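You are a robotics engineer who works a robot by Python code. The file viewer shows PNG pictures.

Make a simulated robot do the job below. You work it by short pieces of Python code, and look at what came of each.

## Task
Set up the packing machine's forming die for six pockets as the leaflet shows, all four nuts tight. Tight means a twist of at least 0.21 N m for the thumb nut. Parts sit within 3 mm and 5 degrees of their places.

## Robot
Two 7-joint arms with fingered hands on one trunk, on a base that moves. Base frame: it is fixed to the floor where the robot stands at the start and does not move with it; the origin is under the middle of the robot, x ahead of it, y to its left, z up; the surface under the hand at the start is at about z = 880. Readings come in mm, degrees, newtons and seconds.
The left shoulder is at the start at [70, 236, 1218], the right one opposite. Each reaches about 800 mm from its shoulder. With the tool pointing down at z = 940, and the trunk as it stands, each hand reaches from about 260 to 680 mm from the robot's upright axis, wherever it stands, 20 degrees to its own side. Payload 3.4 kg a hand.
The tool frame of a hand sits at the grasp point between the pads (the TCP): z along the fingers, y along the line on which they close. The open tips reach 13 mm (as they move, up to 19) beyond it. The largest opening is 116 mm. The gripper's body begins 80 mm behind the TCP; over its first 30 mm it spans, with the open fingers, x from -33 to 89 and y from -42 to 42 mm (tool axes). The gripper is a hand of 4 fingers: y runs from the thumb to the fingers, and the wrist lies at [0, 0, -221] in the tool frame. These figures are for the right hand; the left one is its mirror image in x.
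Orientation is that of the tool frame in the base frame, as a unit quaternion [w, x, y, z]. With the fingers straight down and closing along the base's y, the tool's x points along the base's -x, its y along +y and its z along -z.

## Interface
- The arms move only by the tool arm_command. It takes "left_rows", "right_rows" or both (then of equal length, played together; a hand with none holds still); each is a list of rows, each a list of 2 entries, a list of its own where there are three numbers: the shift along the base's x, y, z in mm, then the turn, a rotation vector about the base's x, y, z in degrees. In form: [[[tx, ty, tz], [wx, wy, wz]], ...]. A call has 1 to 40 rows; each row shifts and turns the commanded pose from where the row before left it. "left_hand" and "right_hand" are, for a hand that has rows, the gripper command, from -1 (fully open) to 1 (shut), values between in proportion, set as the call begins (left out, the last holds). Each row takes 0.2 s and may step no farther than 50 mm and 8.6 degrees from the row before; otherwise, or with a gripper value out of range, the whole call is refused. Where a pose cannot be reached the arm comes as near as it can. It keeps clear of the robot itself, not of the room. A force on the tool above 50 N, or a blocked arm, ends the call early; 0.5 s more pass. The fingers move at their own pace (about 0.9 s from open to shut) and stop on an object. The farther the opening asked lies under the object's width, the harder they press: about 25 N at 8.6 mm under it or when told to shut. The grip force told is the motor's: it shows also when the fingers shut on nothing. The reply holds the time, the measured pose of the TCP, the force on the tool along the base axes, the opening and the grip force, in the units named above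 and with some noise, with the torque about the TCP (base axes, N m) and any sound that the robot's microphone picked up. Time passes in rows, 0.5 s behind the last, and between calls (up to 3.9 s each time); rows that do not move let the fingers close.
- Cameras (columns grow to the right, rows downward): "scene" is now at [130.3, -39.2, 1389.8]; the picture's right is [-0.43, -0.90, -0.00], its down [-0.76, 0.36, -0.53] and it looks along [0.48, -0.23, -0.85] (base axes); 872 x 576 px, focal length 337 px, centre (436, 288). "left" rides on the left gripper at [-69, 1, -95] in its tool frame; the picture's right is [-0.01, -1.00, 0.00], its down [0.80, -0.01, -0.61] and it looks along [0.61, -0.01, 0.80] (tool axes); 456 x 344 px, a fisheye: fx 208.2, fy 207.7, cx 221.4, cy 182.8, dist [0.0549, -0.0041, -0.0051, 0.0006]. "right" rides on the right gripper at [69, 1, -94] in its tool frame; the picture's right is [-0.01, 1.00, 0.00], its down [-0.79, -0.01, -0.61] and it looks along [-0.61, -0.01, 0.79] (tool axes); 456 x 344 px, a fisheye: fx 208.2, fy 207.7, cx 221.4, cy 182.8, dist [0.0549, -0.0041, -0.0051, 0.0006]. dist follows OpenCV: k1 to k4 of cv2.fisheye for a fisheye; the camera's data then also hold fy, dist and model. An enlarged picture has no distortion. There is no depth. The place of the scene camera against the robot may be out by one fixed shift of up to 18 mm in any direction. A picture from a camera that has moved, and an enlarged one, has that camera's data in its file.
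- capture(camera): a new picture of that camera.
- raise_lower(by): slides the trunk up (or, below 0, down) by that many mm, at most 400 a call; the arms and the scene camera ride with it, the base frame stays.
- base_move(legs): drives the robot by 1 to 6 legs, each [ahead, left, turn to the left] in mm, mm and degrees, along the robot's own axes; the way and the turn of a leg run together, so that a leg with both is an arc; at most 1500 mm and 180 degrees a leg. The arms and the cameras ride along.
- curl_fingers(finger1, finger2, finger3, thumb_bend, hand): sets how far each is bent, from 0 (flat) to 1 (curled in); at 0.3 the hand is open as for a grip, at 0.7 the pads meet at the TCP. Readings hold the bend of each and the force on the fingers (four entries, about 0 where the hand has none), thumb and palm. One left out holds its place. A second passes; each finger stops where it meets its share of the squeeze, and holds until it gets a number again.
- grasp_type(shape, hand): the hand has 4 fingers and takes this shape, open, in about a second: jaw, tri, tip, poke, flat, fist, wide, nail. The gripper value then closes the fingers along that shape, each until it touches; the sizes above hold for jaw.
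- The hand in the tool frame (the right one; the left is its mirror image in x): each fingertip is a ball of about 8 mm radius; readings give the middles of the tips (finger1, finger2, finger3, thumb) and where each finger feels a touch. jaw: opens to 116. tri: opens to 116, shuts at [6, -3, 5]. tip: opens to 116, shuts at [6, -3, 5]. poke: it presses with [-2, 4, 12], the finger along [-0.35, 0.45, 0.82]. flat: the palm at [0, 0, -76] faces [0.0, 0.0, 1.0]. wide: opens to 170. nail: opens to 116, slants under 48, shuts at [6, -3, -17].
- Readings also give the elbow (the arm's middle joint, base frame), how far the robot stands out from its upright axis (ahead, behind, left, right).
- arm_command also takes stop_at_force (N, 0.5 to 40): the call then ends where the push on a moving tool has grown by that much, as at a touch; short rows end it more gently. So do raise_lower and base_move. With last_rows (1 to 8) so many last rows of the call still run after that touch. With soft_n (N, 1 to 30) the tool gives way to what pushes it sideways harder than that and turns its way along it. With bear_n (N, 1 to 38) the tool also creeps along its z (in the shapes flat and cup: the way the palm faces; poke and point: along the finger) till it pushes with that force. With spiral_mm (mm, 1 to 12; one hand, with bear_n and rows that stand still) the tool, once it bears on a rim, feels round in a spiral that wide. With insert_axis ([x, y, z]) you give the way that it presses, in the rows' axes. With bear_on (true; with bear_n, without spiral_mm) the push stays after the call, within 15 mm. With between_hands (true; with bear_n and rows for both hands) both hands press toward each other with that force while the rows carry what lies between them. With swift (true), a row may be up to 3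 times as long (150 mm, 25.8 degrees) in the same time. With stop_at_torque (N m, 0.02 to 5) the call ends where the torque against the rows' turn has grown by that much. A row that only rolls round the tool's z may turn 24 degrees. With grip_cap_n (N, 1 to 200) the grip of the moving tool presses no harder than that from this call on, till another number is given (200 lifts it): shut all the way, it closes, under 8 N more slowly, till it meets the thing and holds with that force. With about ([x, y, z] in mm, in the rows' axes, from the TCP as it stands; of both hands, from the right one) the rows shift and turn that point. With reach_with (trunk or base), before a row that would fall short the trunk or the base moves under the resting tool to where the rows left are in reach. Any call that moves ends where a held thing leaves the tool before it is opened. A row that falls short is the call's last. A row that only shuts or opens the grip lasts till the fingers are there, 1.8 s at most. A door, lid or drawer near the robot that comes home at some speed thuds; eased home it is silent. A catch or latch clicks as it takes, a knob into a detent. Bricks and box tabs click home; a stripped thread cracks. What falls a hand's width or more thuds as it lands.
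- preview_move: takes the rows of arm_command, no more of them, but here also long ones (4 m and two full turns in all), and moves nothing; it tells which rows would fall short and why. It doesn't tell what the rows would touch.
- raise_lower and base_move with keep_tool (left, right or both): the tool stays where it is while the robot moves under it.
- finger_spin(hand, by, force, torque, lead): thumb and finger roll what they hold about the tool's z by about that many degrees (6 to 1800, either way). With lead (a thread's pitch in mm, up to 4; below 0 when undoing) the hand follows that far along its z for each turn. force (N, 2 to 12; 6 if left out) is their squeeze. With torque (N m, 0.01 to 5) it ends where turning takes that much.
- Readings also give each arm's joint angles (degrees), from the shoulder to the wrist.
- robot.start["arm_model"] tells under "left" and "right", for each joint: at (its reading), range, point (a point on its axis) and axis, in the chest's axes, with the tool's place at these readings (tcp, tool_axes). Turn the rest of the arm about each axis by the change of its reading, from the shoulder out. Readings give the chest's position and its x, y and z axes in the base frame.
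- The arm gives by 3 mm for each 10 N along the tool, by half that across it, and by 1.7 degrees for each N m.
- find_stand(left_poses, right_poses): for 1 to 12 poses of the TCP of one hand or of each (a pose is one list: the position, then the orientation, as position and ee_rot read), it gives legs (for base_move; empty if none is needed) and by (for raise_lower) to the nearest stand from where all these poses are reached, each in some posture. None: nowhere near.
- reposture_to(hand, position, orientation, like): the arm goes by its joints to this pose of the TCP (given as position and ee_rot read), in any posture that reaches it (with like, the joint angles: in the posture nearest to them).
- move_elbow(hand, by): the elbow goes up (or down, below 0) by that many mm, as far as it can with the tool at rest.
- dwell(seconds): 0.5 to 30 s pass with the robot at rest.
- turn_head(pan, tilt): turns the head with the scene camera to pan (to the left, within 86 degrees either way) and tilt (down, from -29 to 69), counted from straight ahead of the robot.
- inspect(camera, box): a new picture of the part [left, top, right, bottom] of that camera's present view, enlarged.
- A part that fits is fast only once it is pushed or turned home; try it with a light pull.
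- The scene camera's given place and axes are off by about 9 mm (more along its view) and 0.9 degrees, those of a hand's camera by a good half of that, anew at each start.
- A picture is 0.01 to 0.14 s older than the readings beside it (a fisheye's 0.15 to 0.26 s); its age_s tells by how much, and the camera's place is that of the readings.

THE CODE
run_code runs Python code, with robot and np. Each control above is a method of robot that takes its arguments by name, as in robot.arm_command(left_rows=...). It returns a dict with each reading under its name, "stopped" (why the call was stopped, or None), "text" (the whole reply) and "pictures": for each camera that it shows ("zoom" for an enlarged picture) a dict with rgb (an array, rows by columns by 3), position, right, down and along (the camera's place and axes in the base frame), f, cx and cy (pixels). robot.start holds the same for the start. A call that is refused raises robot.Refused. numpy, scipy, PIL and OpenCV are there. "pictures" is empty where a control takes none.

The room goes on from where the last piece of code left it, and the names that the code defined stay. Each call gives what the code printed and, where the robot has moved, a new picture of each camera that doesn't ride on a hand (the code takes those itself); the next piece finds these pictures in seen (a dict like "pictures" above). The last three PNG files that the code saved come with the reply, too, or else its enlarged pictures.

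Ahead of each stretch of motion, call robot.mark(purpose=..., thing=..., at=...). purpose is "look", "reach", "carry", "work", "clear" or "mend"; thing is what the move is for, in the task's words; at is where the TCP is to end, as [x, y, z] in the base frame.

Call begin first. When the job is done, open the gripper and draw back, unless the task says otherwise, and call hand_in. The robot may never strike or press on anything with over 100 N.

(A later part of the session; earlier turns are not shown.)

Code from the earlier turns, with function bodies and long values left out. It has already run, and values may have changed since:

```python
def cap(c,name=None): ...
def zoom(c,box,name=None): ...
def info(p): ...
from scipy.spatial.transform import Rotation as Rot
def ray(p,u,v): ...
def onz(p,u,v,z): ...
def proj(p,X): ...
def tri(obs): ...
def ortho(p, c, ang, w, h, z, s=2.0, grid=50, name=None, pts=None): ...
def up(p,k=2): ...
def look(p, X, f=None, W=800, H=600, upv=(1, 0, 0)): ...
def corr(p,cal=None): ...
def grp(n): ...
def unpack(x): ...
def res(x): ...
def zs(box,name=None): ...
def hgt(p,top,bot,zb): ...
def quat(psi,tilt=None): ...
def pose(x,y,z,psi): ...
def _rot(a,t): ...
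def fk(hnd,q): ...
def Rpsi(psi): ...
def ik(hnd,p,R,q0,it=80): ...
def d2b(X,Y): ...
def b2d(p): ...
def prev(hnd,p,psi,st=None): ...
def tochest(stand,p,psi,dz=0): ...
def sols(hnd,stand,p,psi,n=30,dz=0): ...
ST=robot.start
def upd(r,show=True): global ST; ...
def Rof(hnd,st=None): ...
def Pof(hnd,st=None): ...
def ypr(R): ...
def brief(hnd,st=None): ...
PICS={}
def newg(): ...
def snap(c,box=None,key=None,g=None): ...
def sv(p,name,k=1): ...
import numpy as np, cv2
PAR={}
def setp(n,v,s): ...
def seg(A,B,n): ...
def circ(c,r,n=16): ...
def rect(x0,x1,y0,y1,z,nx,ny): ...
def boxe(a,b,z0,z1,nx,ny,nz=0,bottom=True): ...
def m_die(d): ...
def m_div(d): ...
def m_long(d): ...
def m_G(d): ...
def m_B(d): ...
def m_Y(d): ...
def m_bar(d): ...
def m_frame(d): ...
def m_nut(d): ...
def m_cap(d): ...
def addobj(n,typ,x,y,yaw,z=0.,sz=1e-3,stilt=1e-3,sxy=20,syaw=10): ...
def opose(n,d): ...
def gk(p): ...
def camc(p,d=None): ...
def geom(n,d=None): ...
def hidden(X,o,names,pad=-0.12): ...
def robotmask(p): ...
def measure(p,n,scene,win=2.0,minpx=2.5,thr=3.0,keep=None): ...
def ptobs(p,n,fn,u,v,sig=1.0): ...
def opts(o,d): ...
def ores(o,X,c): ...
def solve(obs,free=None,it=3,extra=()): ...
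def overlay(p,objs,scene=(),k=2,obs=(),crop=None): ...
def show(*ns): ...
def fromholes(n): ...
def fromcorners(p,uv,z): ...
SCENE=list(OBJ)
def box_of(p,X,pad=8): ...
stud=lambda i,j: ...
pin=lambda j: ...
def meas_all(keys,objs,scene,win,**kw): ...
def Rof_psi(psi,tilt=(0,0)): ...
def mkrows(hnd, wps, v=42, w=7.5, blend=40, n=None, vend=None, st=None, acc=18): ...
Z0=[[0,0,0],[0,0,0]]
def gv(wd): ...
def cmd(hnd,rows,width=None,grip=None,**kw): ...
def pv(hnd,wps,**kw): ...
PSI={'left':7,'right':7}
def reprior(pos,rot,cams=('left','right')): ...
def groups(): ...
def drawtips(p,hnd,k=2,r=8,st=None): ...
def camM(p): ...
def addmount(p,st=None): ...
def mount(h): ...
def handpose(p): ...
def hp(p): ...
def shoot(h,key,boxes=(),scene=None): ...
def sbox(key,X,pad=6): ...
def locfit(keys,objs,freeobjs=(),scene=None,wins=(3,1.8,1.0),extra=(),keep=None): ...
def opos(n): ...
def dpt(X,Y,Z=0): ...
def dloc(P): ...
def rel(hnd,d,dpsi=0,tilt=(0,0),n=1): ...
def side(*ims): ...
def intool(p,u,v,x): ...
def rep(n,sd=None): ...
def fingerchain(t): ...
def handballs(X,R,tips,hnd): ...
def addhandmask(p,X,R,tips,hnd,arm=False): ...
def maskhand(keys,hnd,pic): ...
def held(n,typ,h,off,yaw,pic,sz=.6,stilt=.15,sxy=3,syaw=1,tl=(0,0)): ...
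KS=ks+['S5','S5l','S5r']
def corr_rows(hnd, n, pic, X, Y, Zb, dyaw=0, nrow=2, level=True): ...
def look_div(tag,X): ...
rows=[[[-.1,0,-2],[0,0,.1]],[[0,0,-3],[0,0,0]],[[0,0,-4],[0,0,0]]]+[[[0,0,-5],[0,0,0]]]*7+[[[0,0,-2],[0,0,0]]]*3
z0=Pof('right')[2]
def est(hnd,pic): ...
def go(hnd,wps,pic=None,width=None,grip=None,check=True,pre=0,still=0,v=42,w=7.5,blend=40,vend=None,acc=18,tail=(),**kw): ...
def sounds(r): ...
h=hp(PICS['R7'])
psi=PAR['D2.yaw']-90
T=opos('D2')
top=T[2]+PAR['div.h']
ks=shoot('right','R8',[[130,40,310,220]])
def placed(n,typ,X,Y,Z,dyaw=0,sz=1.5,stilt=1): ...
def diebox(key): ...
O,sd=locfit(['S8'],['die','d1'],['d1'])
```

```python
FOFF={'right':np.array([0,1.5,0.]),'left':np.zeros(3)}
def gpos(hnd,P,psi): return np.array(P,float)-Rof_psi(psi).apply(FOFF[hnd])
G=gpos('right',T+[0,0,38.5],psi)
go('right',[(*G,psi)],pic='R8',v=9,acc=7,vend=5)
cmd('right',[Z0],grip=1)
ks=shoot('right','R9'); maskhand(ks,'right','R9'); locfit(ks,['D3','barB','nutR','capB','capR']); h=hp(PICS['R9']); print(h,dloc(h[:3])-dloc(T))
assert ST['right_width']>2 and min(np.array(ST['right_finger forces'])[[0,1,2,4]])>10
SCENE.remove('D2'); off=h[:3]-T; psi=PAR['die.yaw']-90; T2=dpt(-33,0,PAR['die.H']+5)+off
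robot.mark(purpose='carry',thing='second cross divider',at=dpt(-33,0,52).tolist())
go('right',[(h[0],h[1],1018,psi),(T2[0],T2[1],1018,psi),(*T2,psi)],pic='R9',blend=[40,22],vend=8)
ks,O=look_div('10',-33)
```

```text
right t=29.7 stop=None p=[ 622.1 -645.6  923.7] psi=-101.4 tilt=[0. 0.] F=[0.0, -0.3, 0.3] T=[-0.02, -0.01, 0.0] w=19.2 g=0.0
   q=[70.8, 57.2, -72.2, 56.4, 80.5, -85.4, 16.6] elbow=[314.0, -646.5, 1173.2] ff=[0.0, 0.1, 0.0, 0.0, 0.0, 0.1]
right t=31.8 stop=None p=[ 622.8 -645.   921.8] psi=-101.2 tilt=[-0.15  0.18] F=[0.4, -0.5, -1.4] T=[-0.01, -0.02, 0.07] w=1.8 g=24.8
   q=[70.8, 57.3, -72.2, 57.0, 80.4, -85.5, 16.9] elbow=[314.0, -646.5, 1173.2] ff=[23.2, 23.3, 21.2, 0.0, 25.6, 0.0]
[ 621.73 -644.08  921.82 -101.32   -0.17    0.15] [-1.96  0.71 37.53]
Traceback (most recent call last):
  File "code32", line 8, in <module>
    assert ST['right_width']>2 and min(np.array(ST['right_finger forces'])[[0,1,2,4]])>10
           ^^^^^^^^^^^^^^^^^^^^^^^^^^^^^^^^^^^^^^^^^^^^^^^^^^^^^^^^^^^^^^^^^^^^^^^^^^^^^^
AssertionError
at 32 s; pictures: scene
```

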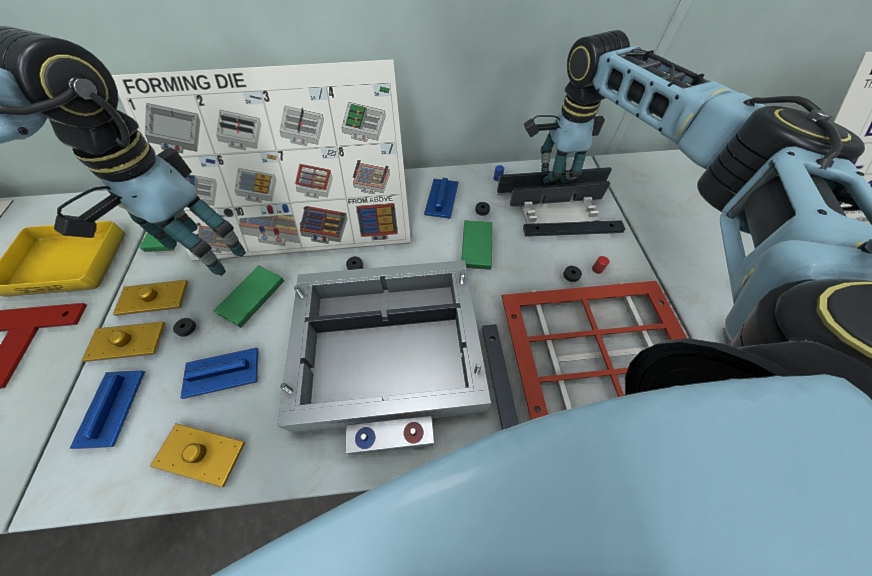

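```python
print(ST['right_fingertips']); sv(snap('right',[130,60,310,240]),'a.png',2); sbox('tmp',[T+[0,60,0],T+[0,-60,90]]); sv(PICS['tmp'],'b.png')
```

```text
[[19.6, 10.1, 5.2], [-19.1, 9.4, 4.0], [-18.7, -8.8, 4.2], [18.5, -7.2, 3.8]]
at 32 s; pictures: a.png, b.png
```

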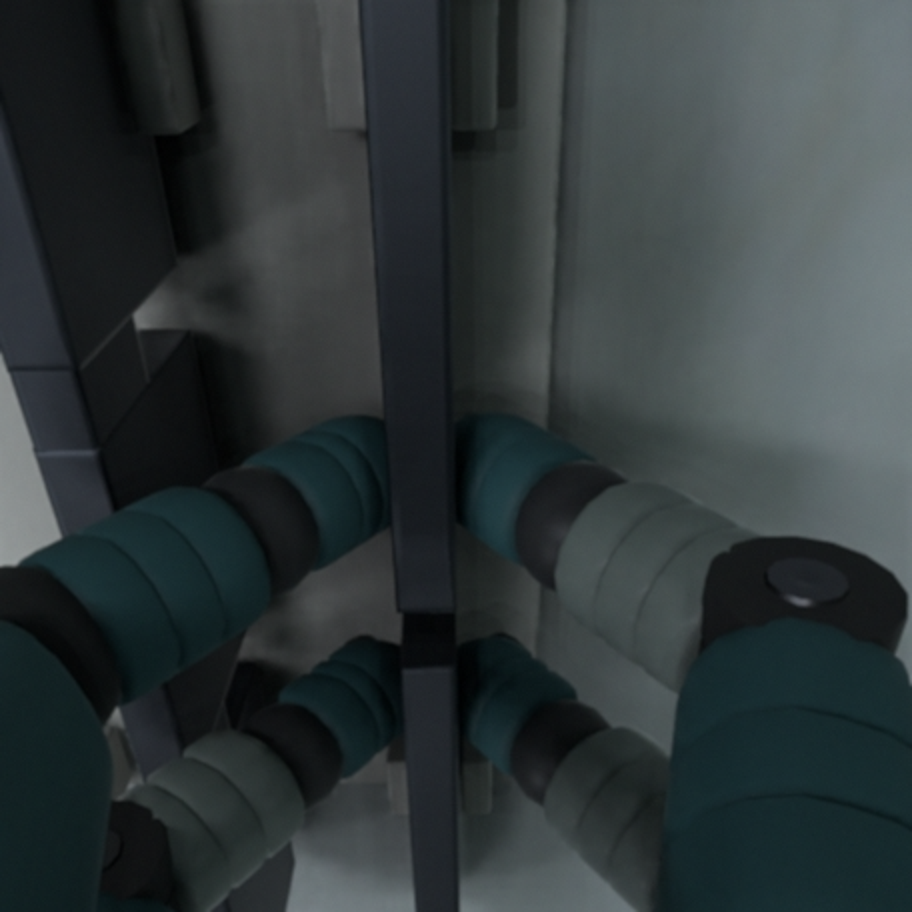

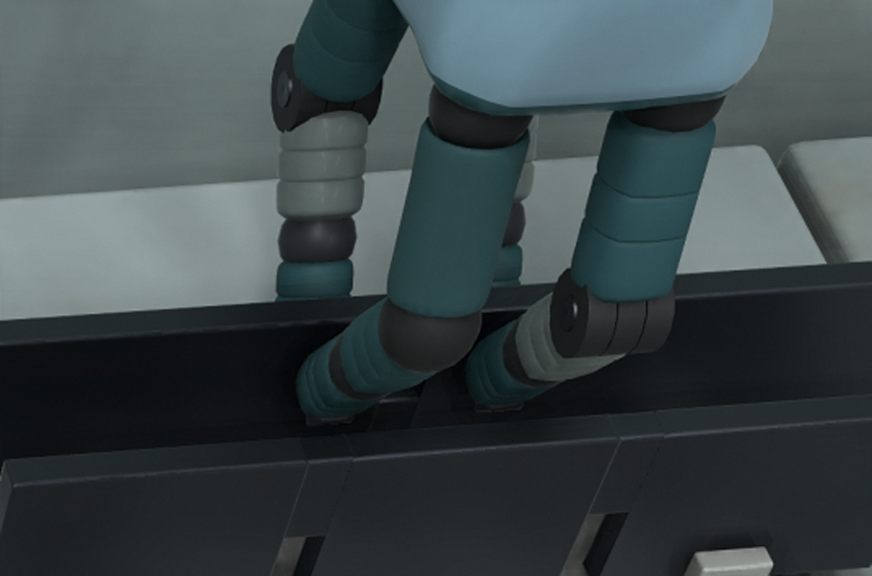

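```python
SCENE.remove('D2'); off=h[:3]-T; psi=PAR['die.yaw']-90; T2=dpt(-33,0,PAR['die.H']+5)+off
robot.mark(purpose='carry',thing='second cross divider',at=dpt(-33,0,52).tolist())
go('right',[(h[0],h[1],1018,psi),(T2[0],T2[1],1018,psi),(*T2,psi)],pic='R9',blend=[40,22],vend=8)
def look_div(tag,X,dz):
    ks=shoot('right','R'+tag,[[150,0,290,110],[160,190,280,290]])
    ks+=[sbox('S'+tag,[dpt(X,135,57),dpt(X,-135,57),dpt(X,135,110),dpt(X,-135,110),dpt(X-33,0,57)]),sbox('S'+tag+'l',[dpt(X-23,135,57),dpt(X+27,90,57),dpt(X,135,110),dpt(X,90,110)]),sbox('S'+tag+'r',[dpt(X-23,-135,57),dpt(X+27,-90,57),dpt(X,-135,110),dpt(X,-90,110)])]
    held('H','div','right',dpt(1.5,-1,-dz)-dpt(0,0,0),90,'R'+tag,stilt=2,sz=1); maskhand(ks,'right','R'+tag)
    locfit(ks,['die','nutB'],scene=SCENE+['H'],wins=(2.5,1.5))
    held('H','div','right',dpt(1.5,-1,-dz)-dpt(0,0,0),90,'R'+tag,stilt=2,sz=1)
    O,sd=locfit(ks,['die','nutB','H'],['H'],scene=SCENE+['H'],wins=(3,1.5,.8)); rep('H',sd); print('hand',dloc(hp(PICS['R'+tag])[:3]),hp(PICS['R'+tag])[3:])
    overlay(PICS['R'+tag],['die','H'],obs=O).save('a.png')
    side(overlay(PICS['S'+tag+'l'],['die','H'],k=1),overlay(PICS['S'+tag+'r'],['die','H'],k=1)).save('b.png'); return ks,O
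ks,O=look_div('10',-33,37.5)
```

```text
right t=36.5 stop=None p=[ 338.8 -213.6  977.7] psi=-101.3 tilt=[-0.02 -0.16] F=[0.4, 0.0, -2.5] T=[-0.01, -0.02, 0.0] w=1.8 g=24.9
   q=[78.1, 26.2, -84.3, 125.5, 81.2, -96.5, 116.8] elbow=[388.2, -510.5, 1170.0] ff=[23.9, 22.4, 22.0, 0.0, 24.2, 0.0]
H in die [-33.51   1.54  62.65] dyaw -0.87 rx 0.64 ry 1.38 sd [np.float64(0.1), np.float64(0.07), np.float64(0.15), np.float64(0.04), np.float64(0.09), np.float64(0.13)]
hand [-35.52   2.   100.04] [-101.43    0.15   -0.11]
at 37 s; pictures: scene, a.png, b.png
```

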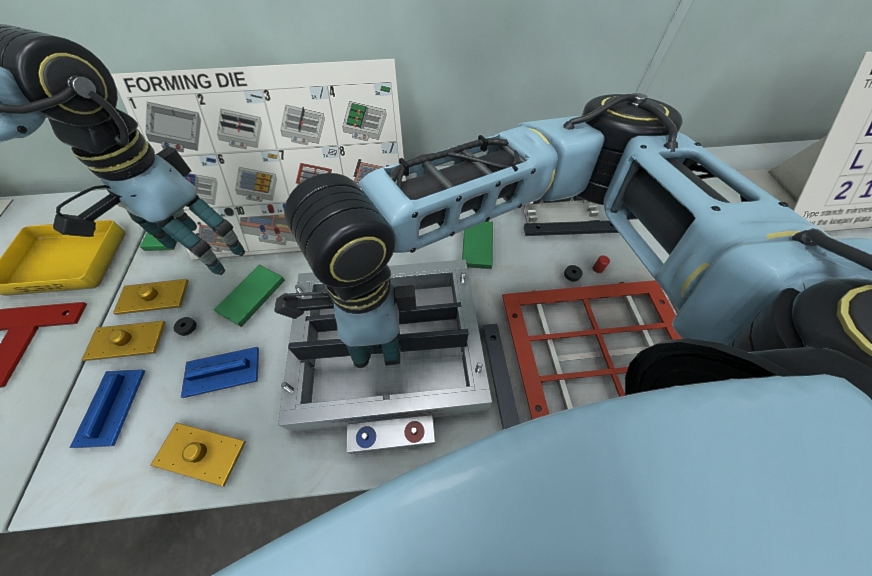

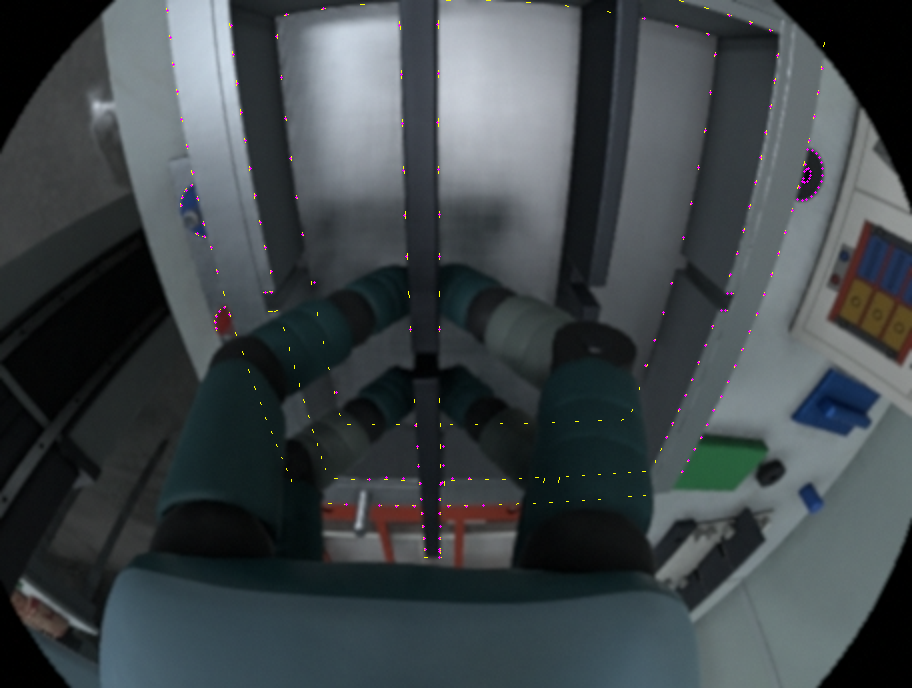

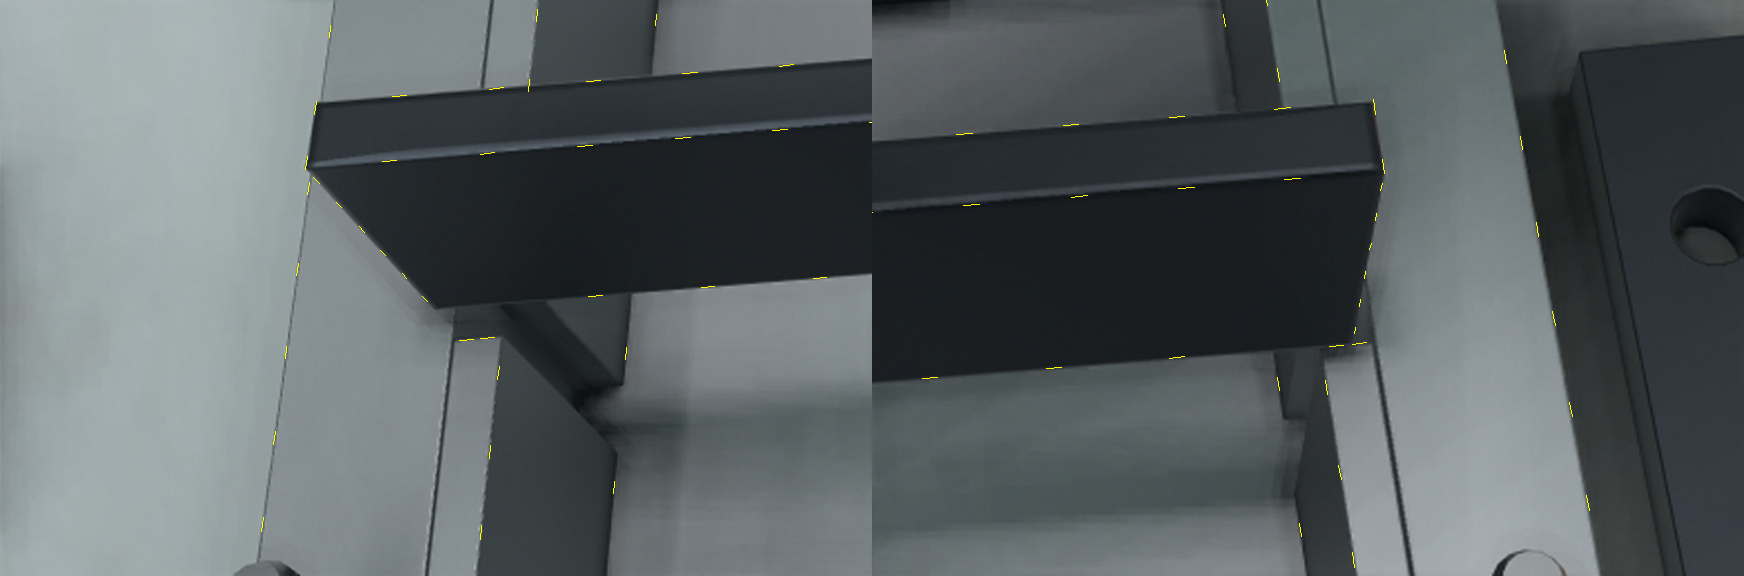

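```python
cmd('right',corr_rows('right','H','R10',-33,0,PAR['die.H']+2))
ks,O=look_div('11',-33,37.5)
e=dloc(opos('H')); dy=PAR['H.yaw']-PAR['die.yaw']
if abs(e[0]+33)+abs(np.radians(dy))*119<0.8 and abs(e[1])<0.8:
    rows=corr_rows('right','H','R11',-33,0,e[2]-1,nrow=1)+[[[0,0,-3],[0,0,0]],[[0,0,-4],[0,0,0]]]+[[[0,0,-5],[0,0,0]]]*7+[[[0,0,-2],[0,0,0]]]*3
    r=cmd('right',rows,stop_at_force=6)
    ks=shoot('right','R12'); maskhand(ks,'right','R12'); locfit(ks,['die','d1'],wins=(2.5,1.2)); print('hand',dloc(hp(PICS['R12'])[:3])); diebox('S12'); sv(PICS['S12'],'c.png')
```

```text
corr [-0.72 -1.24 -3.47] [-0.62 -1.39  0.87]
right t=37.3 stop=None p=[ 337.6 -215.4  977.3] psi=-100.6 tilt=[-0.49 -1.75] F=[0.9, -0.6, -1.3] T=[0.0, 0.0, 0.04] w=1.8 g=25.3
   q=[78.4, 25.9, -85.1, 126.4, 79.7, -97.0, 117.2] elbow=[388.1, -515.4, 1168.8] ff=[23.9, 22.5, 22.0, 0.1, 24.2, 0.1]
H in die [-33.    -0.71  60.89] dyaw 0.18 rx 0.23 ry -0.09 sd [np.float64(0.1), np.float64(0.09), np.float64(0.2), np.float64(0.04), np.float64(0.11), np.float64(0.12)]
hand [-35.59  -0.36  98.  ] [-100.77   -0.3    -1.35]
corr [ 0.2   0.85 -1.  ] [-0.23  0.09 -0.18]
right t=40.7 stop=stopped in row 13 (right hand): the force on the tool changed by as much as was asked; the commanded pose now lies on the row's line, as far along as the tool got p=[ 336.5 -215.7  931.8] psi=-100.6 tilt=[-0.57 -1.82] F=[0.9, -0.3, -1.6] T=[0.04, 0.0, -0.1] w=1.9 g=24.6
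   q=[74.1, 26.1, -90.4, 124.8, 72.4, -93.2, 116.3] elbow=[385.8, -513.0, 1148.6] ff=[25.4, 23.1, 23.8, 0.0, 23.9, 0.0]
hand [-36.3   -0.5   51.77]
at 41 s; pictures: scene, a.png, b.png, c.png
```

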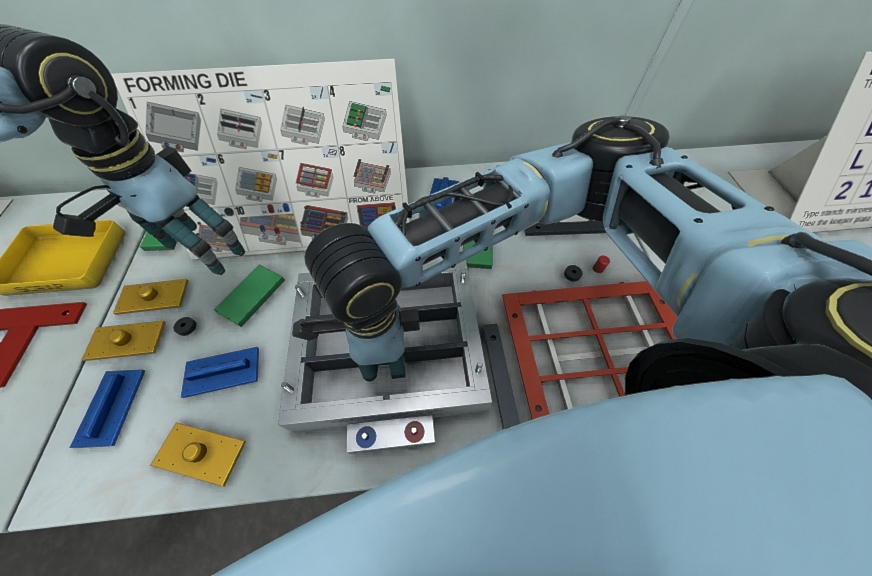

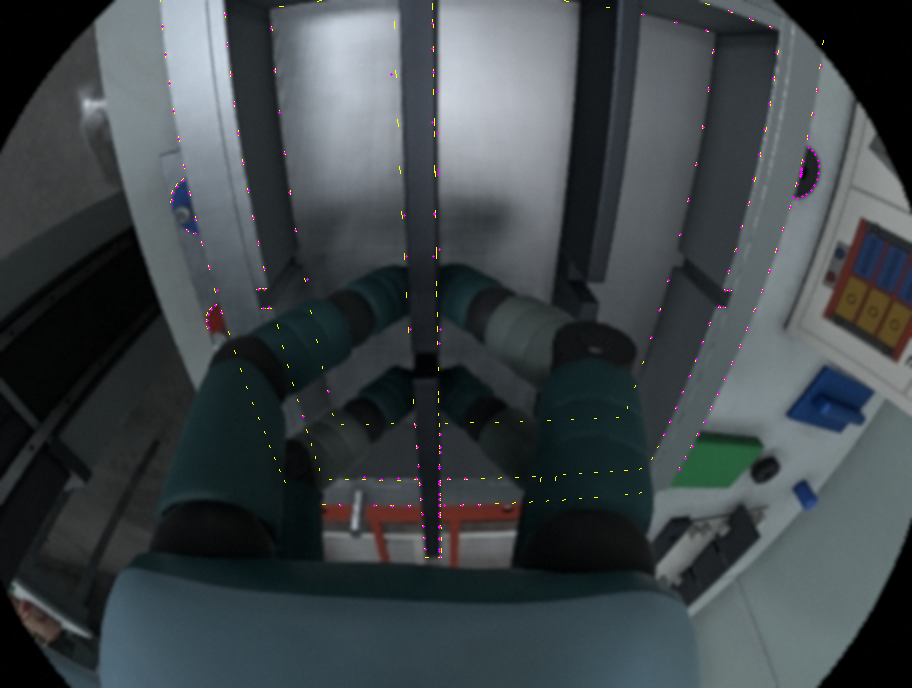

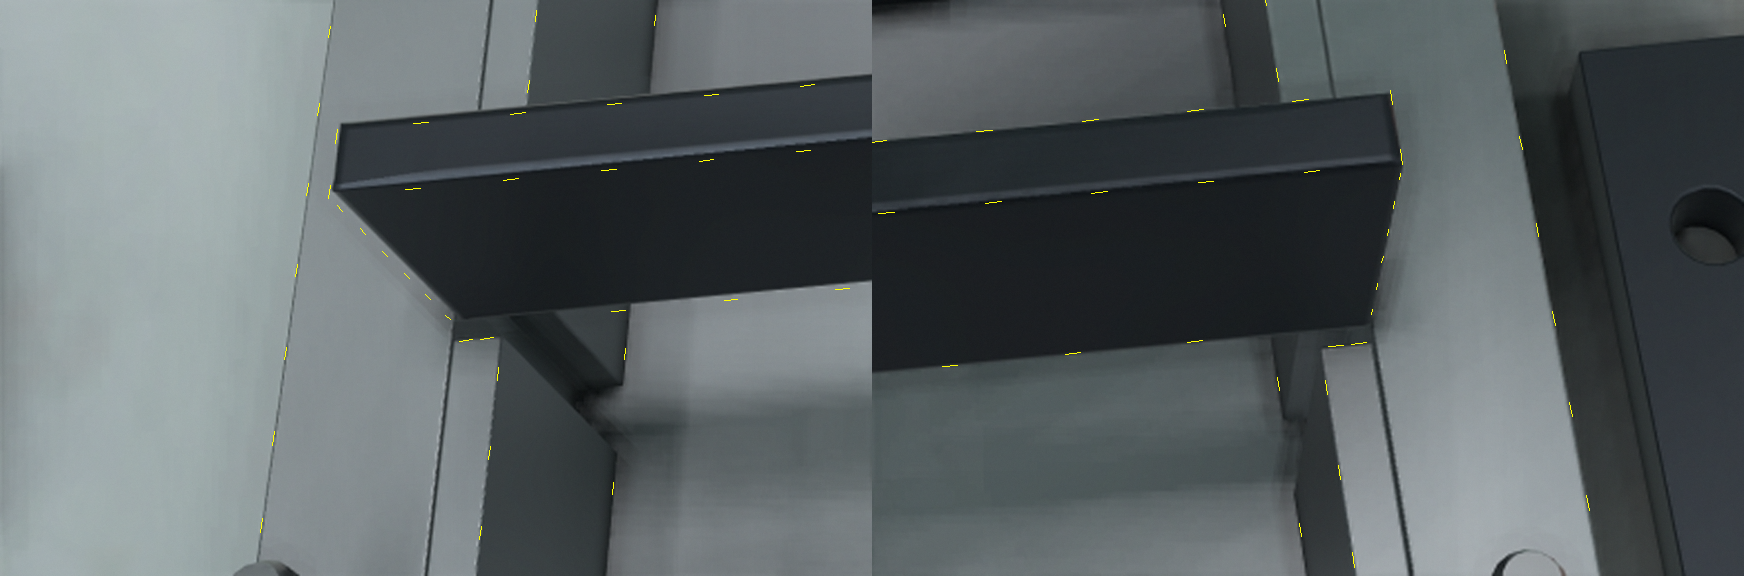

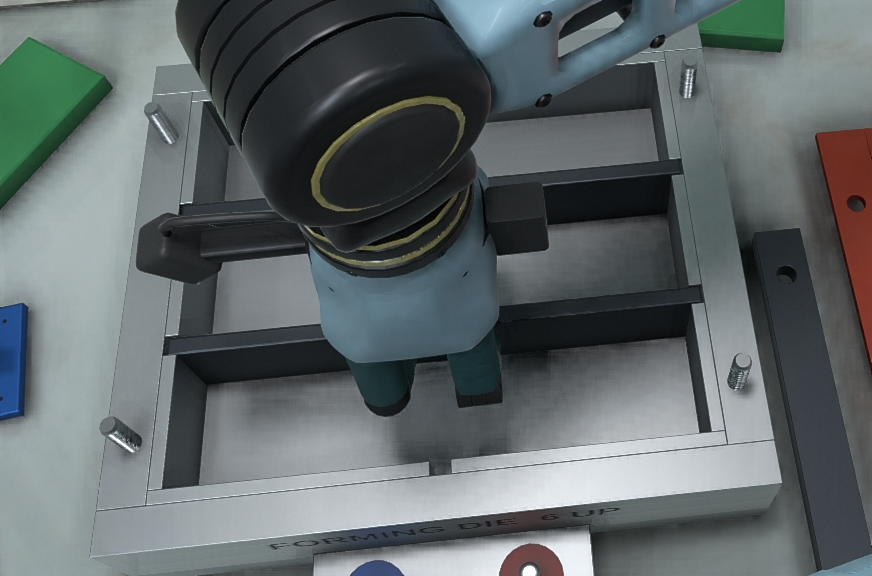

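```python
h=hp(PICS['R12']); psi=PAR['D3.yaw']-90; T=opos('D3'); top=T[2]+PAR['div.h']
robot.mark(purpose='clear',thing='second cross divider',at=[h[0],h[1],960])
cmd('right',[Z0],width=20)
G=gpos('right',T+[0,0,39.5],psi)
robot.mark(purpose='reach',thing='long divider',at=G.tolist())
go('right',[(h[0],h[1],995,psi),(G[0],G[1],985,psi),(G[0],G[1],top+18,psi)],pic='R12',blend=[30,25],vend=8,still=1)
ks=shoot('right','R13',[[130,40,310,220]]); maskhand(ks,'right','R13')
locfit(ks,['D3','barB','nutR','capB','nutBR']); print(hp(PICS['R13']),dloc(hp(PICS['R13'])[:3])-dloc(T))
overlay(PICS['R13'],SCENE).save('a.png')
placed('d2','div',-33,0,13.3); diebox('S13'); O,sd=locfit(['S13'],['die','d1','d2'],['d1','d2']); rep('d1',sd); rep('d2',sd); 
sbox('S13n',[dpt(-105,-30,57),dpt(105,30,57),dpt(-105,30,57),dpt(105,-30,57)]); overlay(PICS['S13n'],['die','d1','d2'],k=2).save('b.png')
```

```text
right t=41.9 stop=None p=[ 337.3 -215.1  930.6] psi=-100.5 tilt=[-0.57 -1.82] F=[0.3, 0.3, -0.6] T=[-0.01, 0.0, -0.03] w=20.6 g=0.0
   q=[74.1, 26.1, -90.5, 124.8, 72.4, -93.1, 116.2] elbow=[382.0, -515.8, 1149.9] ff=[0.1, 0.1, 0.1, 0.0, 0.0, 0.0]
right t=46.4 stop=None p=[ 584.4 -636.7  946.4] psi=-101.6 tilt=[-0.23  0.11] F=[0.4, 0.1, 0.0] T=[-0.01, 0.0, -0.02] w=20.0 g=0.0
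   q=[69.8, 67.3, -72.3, 74.0, 82.6, -86.8, 24.6] elbow=[277.7, -673.8, 1188.7] ff=[0.0, 0.0, 0.1, 0.0, 0.0, 0.0]
[ 583.9  -637.    944.7  -101.61   -0.31    0.1 ] [-0.35  0.11 60.17]
d1 in die [33.83  0.   13.33] dyaw 0.14 rx -0.01 ry 0.21 sd [np.float64(0.71), np.float64(1.48), np.float64(1.33), np.float64(0.46), np.float64(0.84), np.float64(0.33)]
d2 in die [-32.65   0.    13.26] dyaw 0.06 rx 0.06 ry 0.21 sd [np.float64(0.59), np.float64(1.47), np.float64(1.39), np.float64(0.36), np.float64(0.89), np.float64(0.31)]
at 46 s; pictures: scene, a.png, b.png
```

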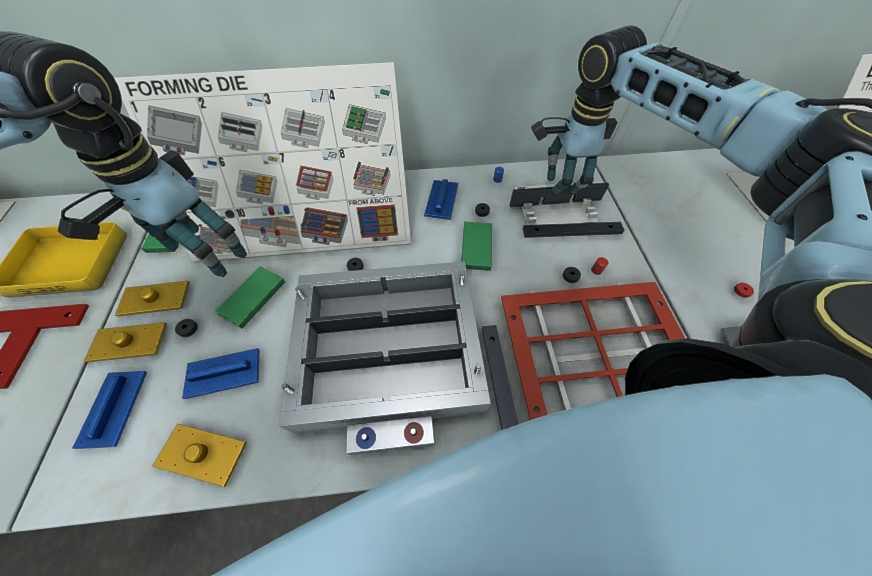

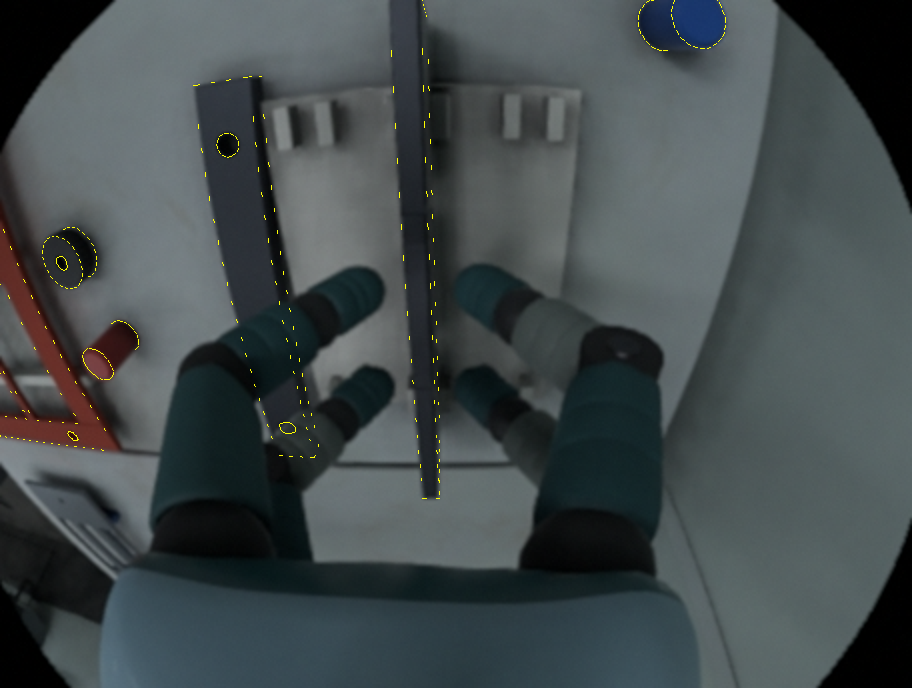

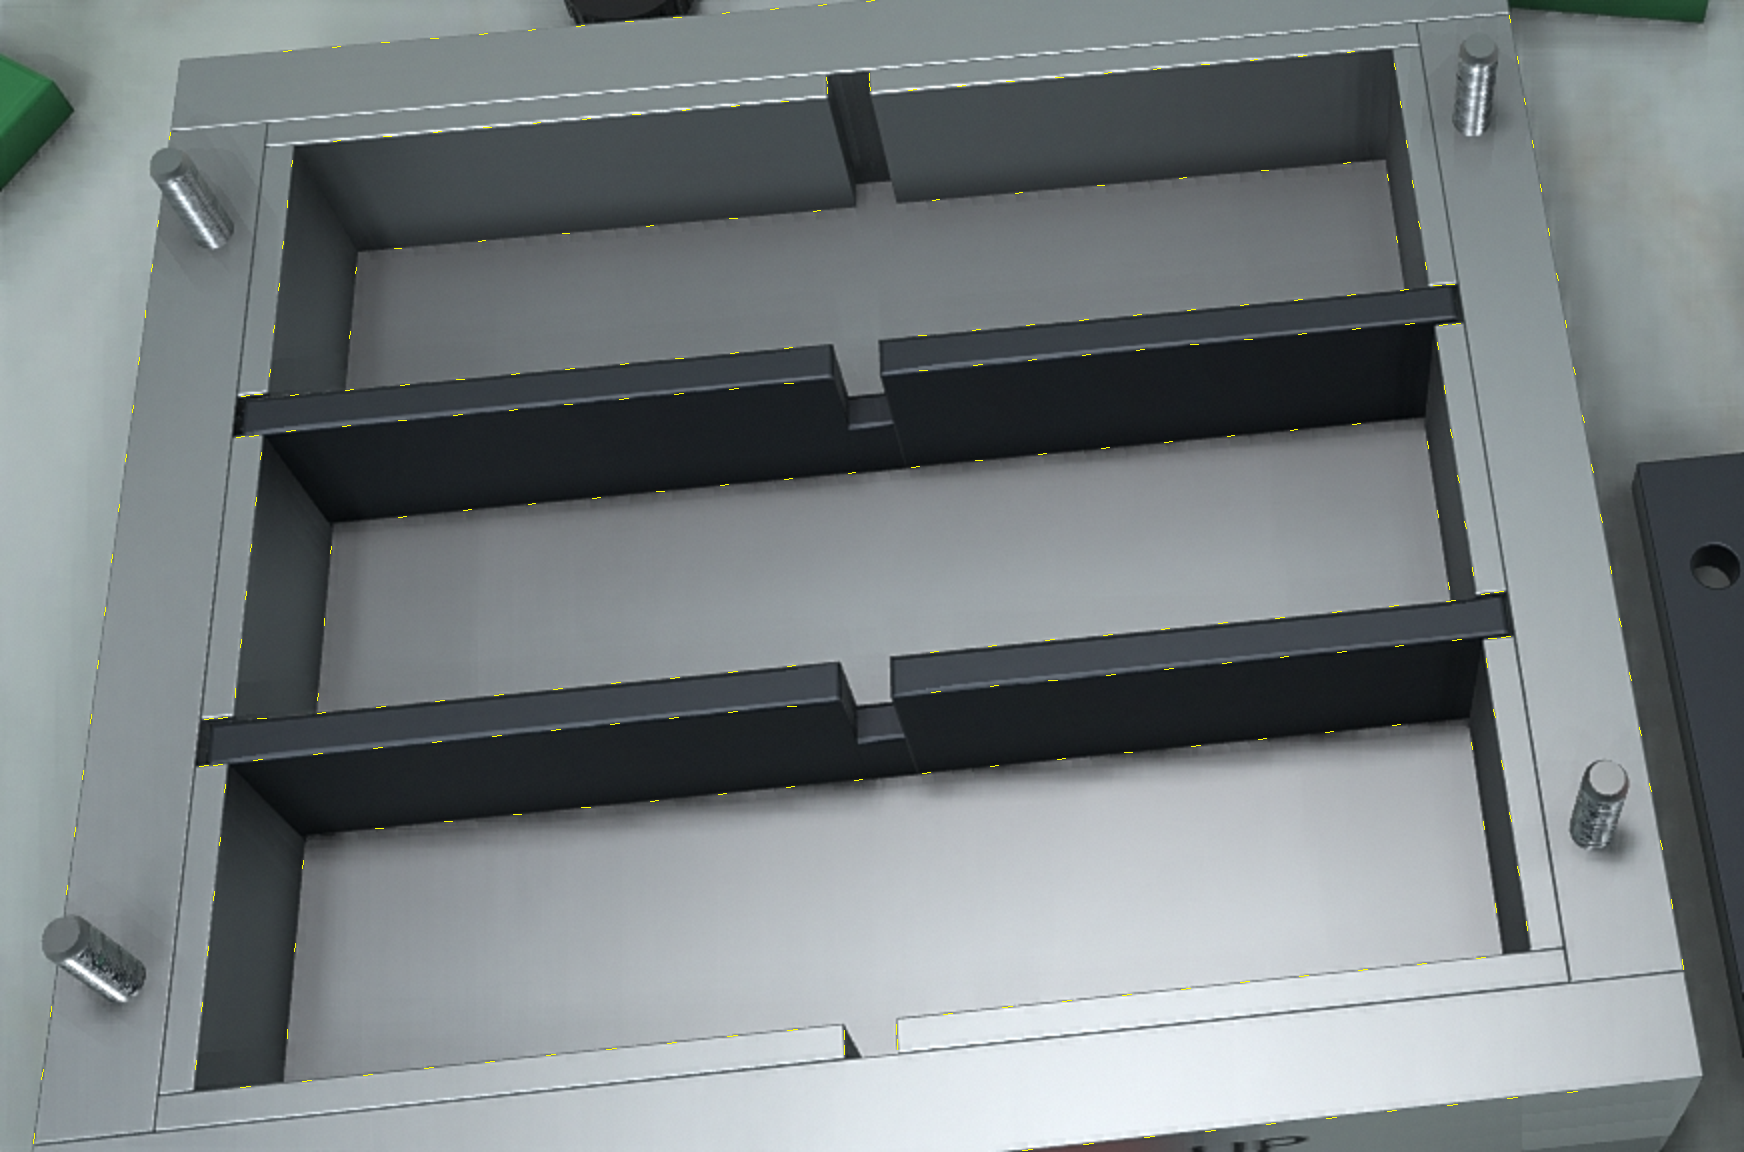

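```python
go('right',[(*G,psi)],pic='R13',v=9,acc=7,vend=5)
cmd('right',[Z0],grip=1)
ks=shoot('right','R14'); maskhand(ks,'right','R14'); locfit(ks,['barB','nutR','capB','capR','F']); h=hp(PICS['R14']); print(h,dloc(h[:3])-dloc(T))
assert min(np.array(ST['right_finger forces'])[[0,1,2,4]])>10
SCENE.remove('D3'); off=Rot.from_euler('z',90,degrees=True).apply(h[:3]-T); dz=off[2]; psi=PAR['die.yaw']; T2=dpt(0,0,PAR['die.H']+5)+off
robot.mark(purpose='carry',thing='long divider',at=dpt(0,0,53).tolist())
go('right',[(h[0],h[1],1018,h[3]),(T2[0],T2[1],1018,psi),(*T2,psi)],pic='R14',blend=[40,22],vend=8,still=2)
def look_long(tag,dz):
    ks=shoot('right','R'+tag,[[150,0,290,110],[160,190,280,290]])
    ks+=[diebox('S'+tag),sbox('S'+tag+'l',[dpt(-110,25,57),dpt(-110,-25,57),dpt(-40,25,100),dpt(-40,-25,100)])]
    o=Rof_psi(psi).apply([0,1.5,dz])
    held('H','long','right',o,90,'R'+tag,stilt=2,sz=1); maskhand(ks,'right','R'+tag)
    locfit(ks,['die','d1','d2'],scene=SCENE+['H'],wins=(2.5,1.5))
    held('H','long','right',o,90,'R'+tag,stilt=2,sz=1)
    O,sd=locfit(ks,['die','H'],['H'],scene=SCENE+['H'],wins=(3,2,1.5,.8)); rep('H',sd); print('hand',dloc(hp(PICS['R'+tag])[:3]),hp(PICS['R'+tag])[3:])
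    side(overlay(PICS['R'+tag+'_0'],['die','H'],obs=O),overlay(PICS['R'+tag+'_1'],['die','H'],obs=O)).save('a.png')
    side(overlay(PICS['S'+tag],['die','H'],k=1),overlay(PICS['S'+tag+'l'],['die','H'],k=1)).save('b.png'); return ks,O
ks,O=look_long('15',dz)
```

```text
right t=47.3 stop=None p=[ 581.5 -637.1  924.2] psi=-101.1 tilt=[0.41 0.04] F=[0.2, -0.5, 0.0] T=[0.01, -0.03, -0.02] w=20.0 g=0.1
   q=[67.1, 67.2, -71.4, 73.7, 82.7, -84.9, 23.8] elbow=[276.6, -675.1, 1177.0] ff=[0.1, 0.0, 0.0, 0.0, 0.0, 0.0]
right t=48.7 stop=None p=[ 581.8 -638.5  924.6] psi=-101.3 tilt=[0.41 0.04] F=[0.8, -1.1, 0.2] T=[-0.05, 0.01, 0.0] w=4.5 g=25.2
   q=[67.1, 67.3, -71.4, 73.7, 82.7, -84.9, 23.9] elbow=[276.6, -675.1, 1177.0] ff=[23.8, 21.8, 22.7, 0.1, 22.6, 0.0]
[ 581.94 -636.4   923.38 -101.28    0.4     0.12] [-2.39  0.31 38.86]
right t=53.3 stop=None p=[ 371.8 -223.2  980.3] psi=-11.4 tilt=[ 0.21 -0.25] F=[-0.5, 0.0, -2.5] T=[-0.02, 0.0, 0.02] w=4.6 g=25.0
   q=[74.9, 28.9, -80.0, 121.7, 79.6, -98.8, 19.2] elbow=[382.4, -528.4, 1160.3] ff=[23.3, 23.0, 23.4, 0.1, 22.8, 0.0]
H in die [ 1.96 -0.73 62.05] dyaw 90.92 rx -1.17 ry -0.16 sd [np.float64(0.25), np.float64(0.1), np.float64(0.37), np.float64(0.05), np.float64(0.12), np.float64(0.16)]
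hand [  0.85  -2.83 101.45] [-11.31   0.48  -0.14]
at 53 s; pictures: scene, a.png, b.png
```

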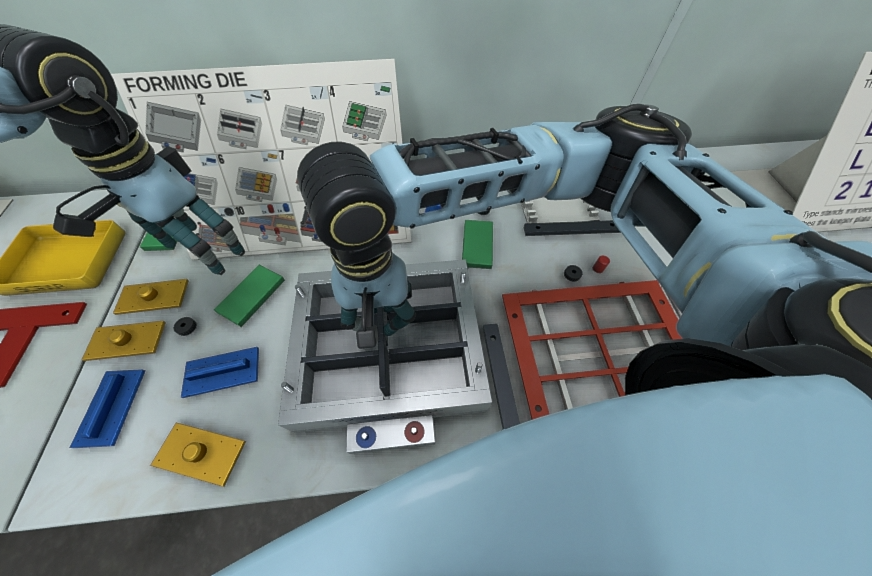

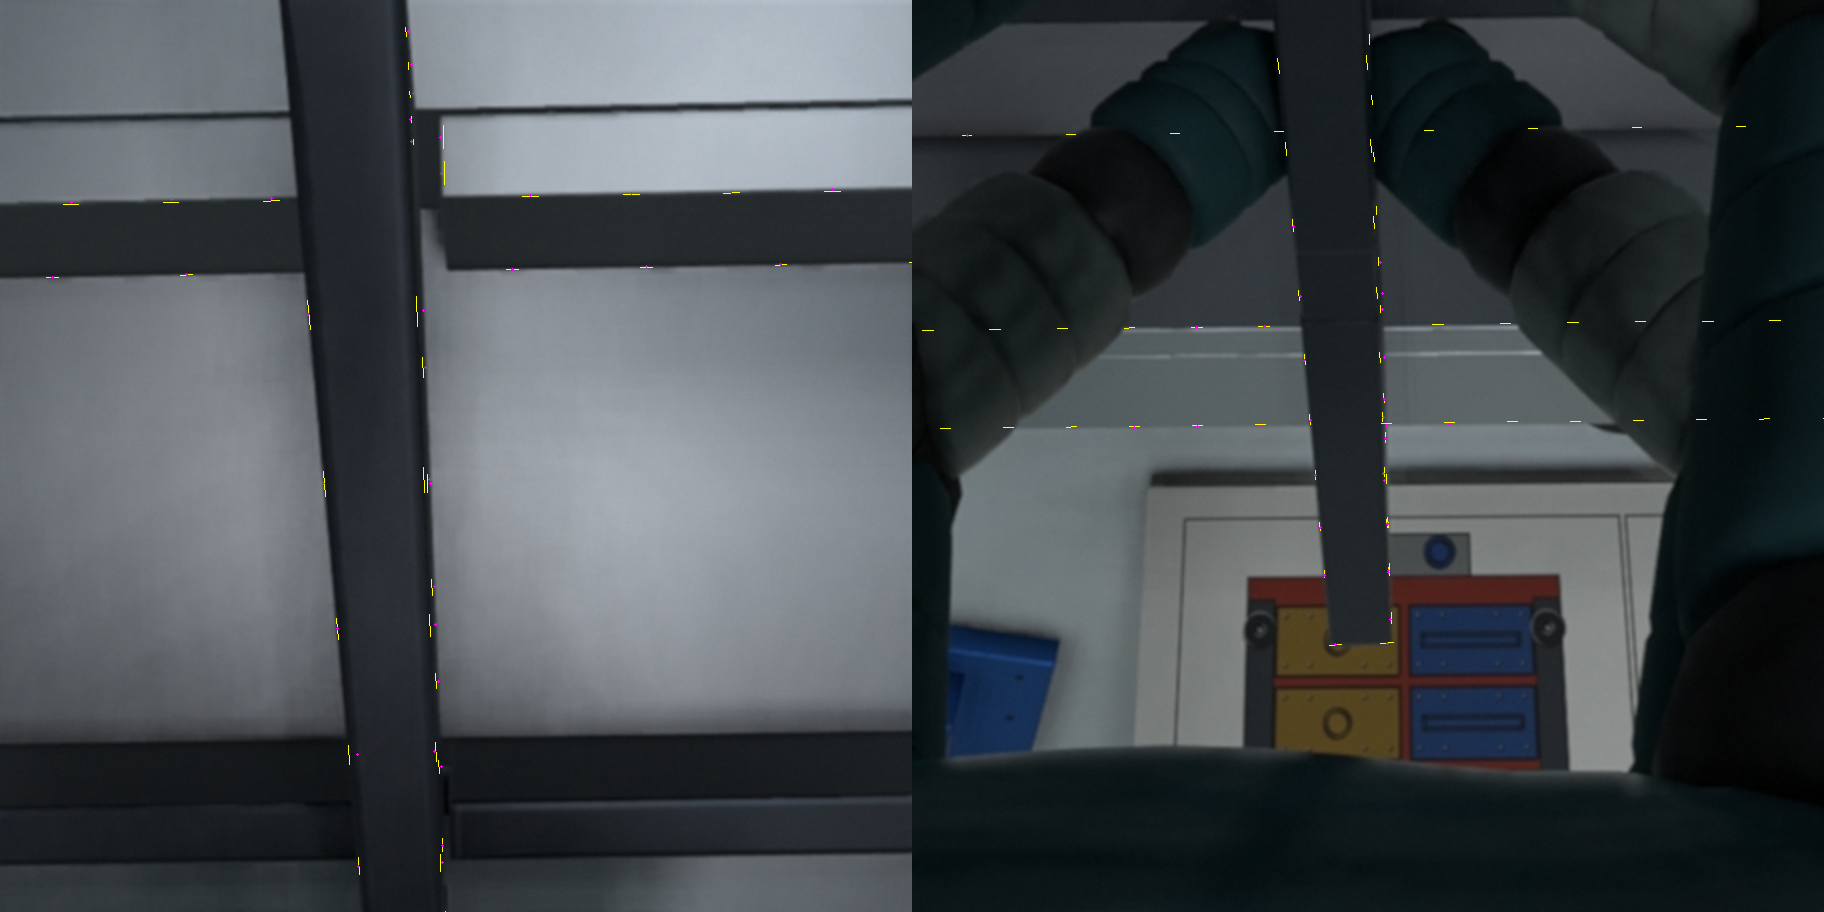

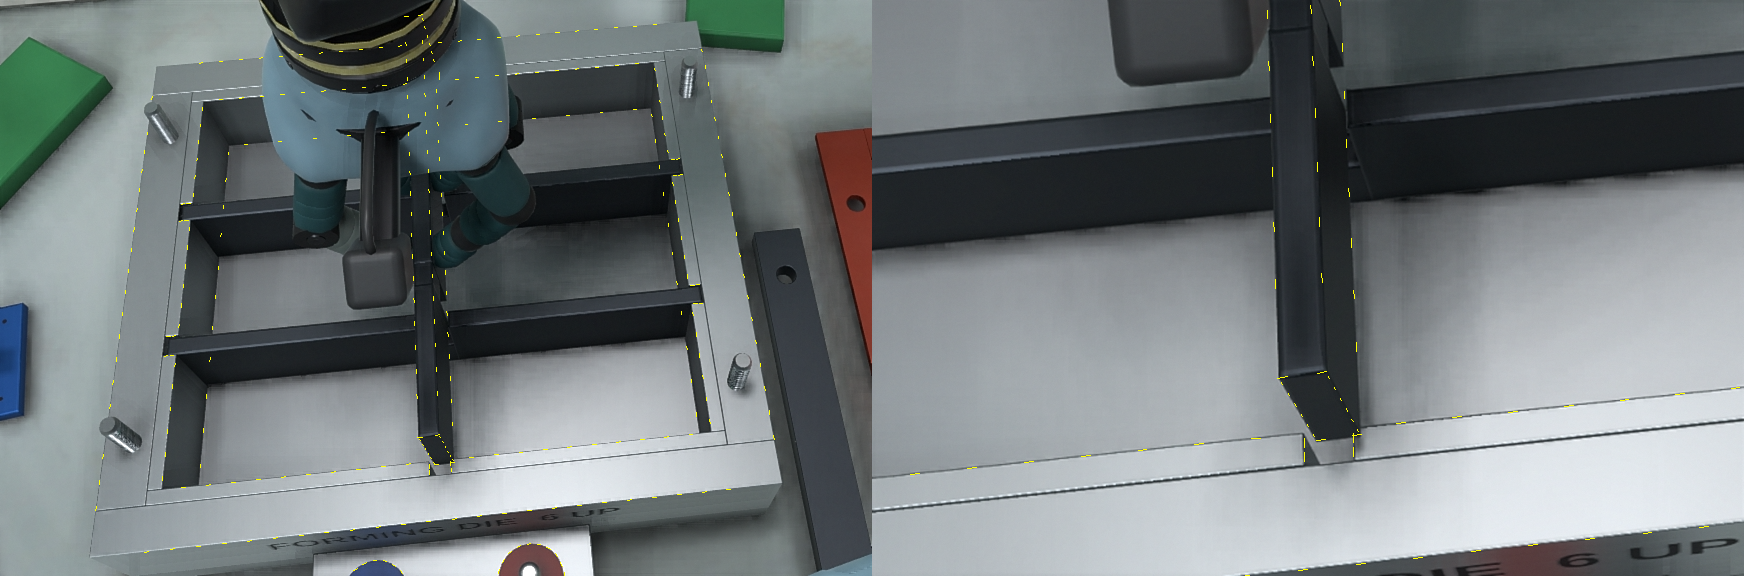

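```python
cmd('right',corr_rows('right','H','R15',0.4,0,PAR['die.H']+2,dyaw=90)+[Z0]*2)
ks,O=look_long('16',dz)
e=dloc(opos('H')); dy=PAR['H.yaw']-PAR['die.yaw']-90
if abs(e[1])+abs(np.radians(dy))*100<0.9 and abs(e[0]-.4)<1.0:
    rows=corr_rows('right','H','R16',0.4,0,e[2]-1,dyaw=90,nrow=1)+[[[0,0,-3],[0,0,0]],[[0,0,-4],[0,0,0]]]+[[[0,0,-5],[0,0,0]]]*7+[[[0,0,-2],[0,0,0]]]*3
    r=cmd('right',rows,stop_at_force=6)
    ks=shoot('right','R17'); maskhand(ks,'right','R17'); locfit(ks,['die','d1','d2'],wins=(2.5,1.2)); print('hand',dloc(hp(PICS['R17'])[:3])); diebox('S17'); sv(PICS['S17'],'c.png')
```

```text
corr [-1.32  0.25 -2.85] [ 1.17  0.15 -0.92]
right t=54.1 stop=None p=[ 369.4 -225.6  977. ] psi=-12.2 tilt=[1.39 0.08] F=[0.0, 0.0, -1.9] T=[0.03, -0.01, -0.03] w=4.6 g=25.1
   q=[74.2, 30.0, -79.8, 122.7, 79.2, -97.9, 20.0] elbow=[380.7, -531.8, 1157.9] ff=[23.1, 22.9, 23.5, 0.1, 22.8, 0.1]
H in die [-1.03 -2.32 60.39] dyaw 90.13 rx -0.14 ry 0.57 sd [np.float64(0.23), np.float64(0.09), np.float64(0.37), np.float64(0.05), np.float64(0.12), np.float64(0.16)]
hand [-0.56 -5.09 98.8 ] [-12.06   1.24   0.15]
at 54 s; pictures: scene, a.png, b.png
```

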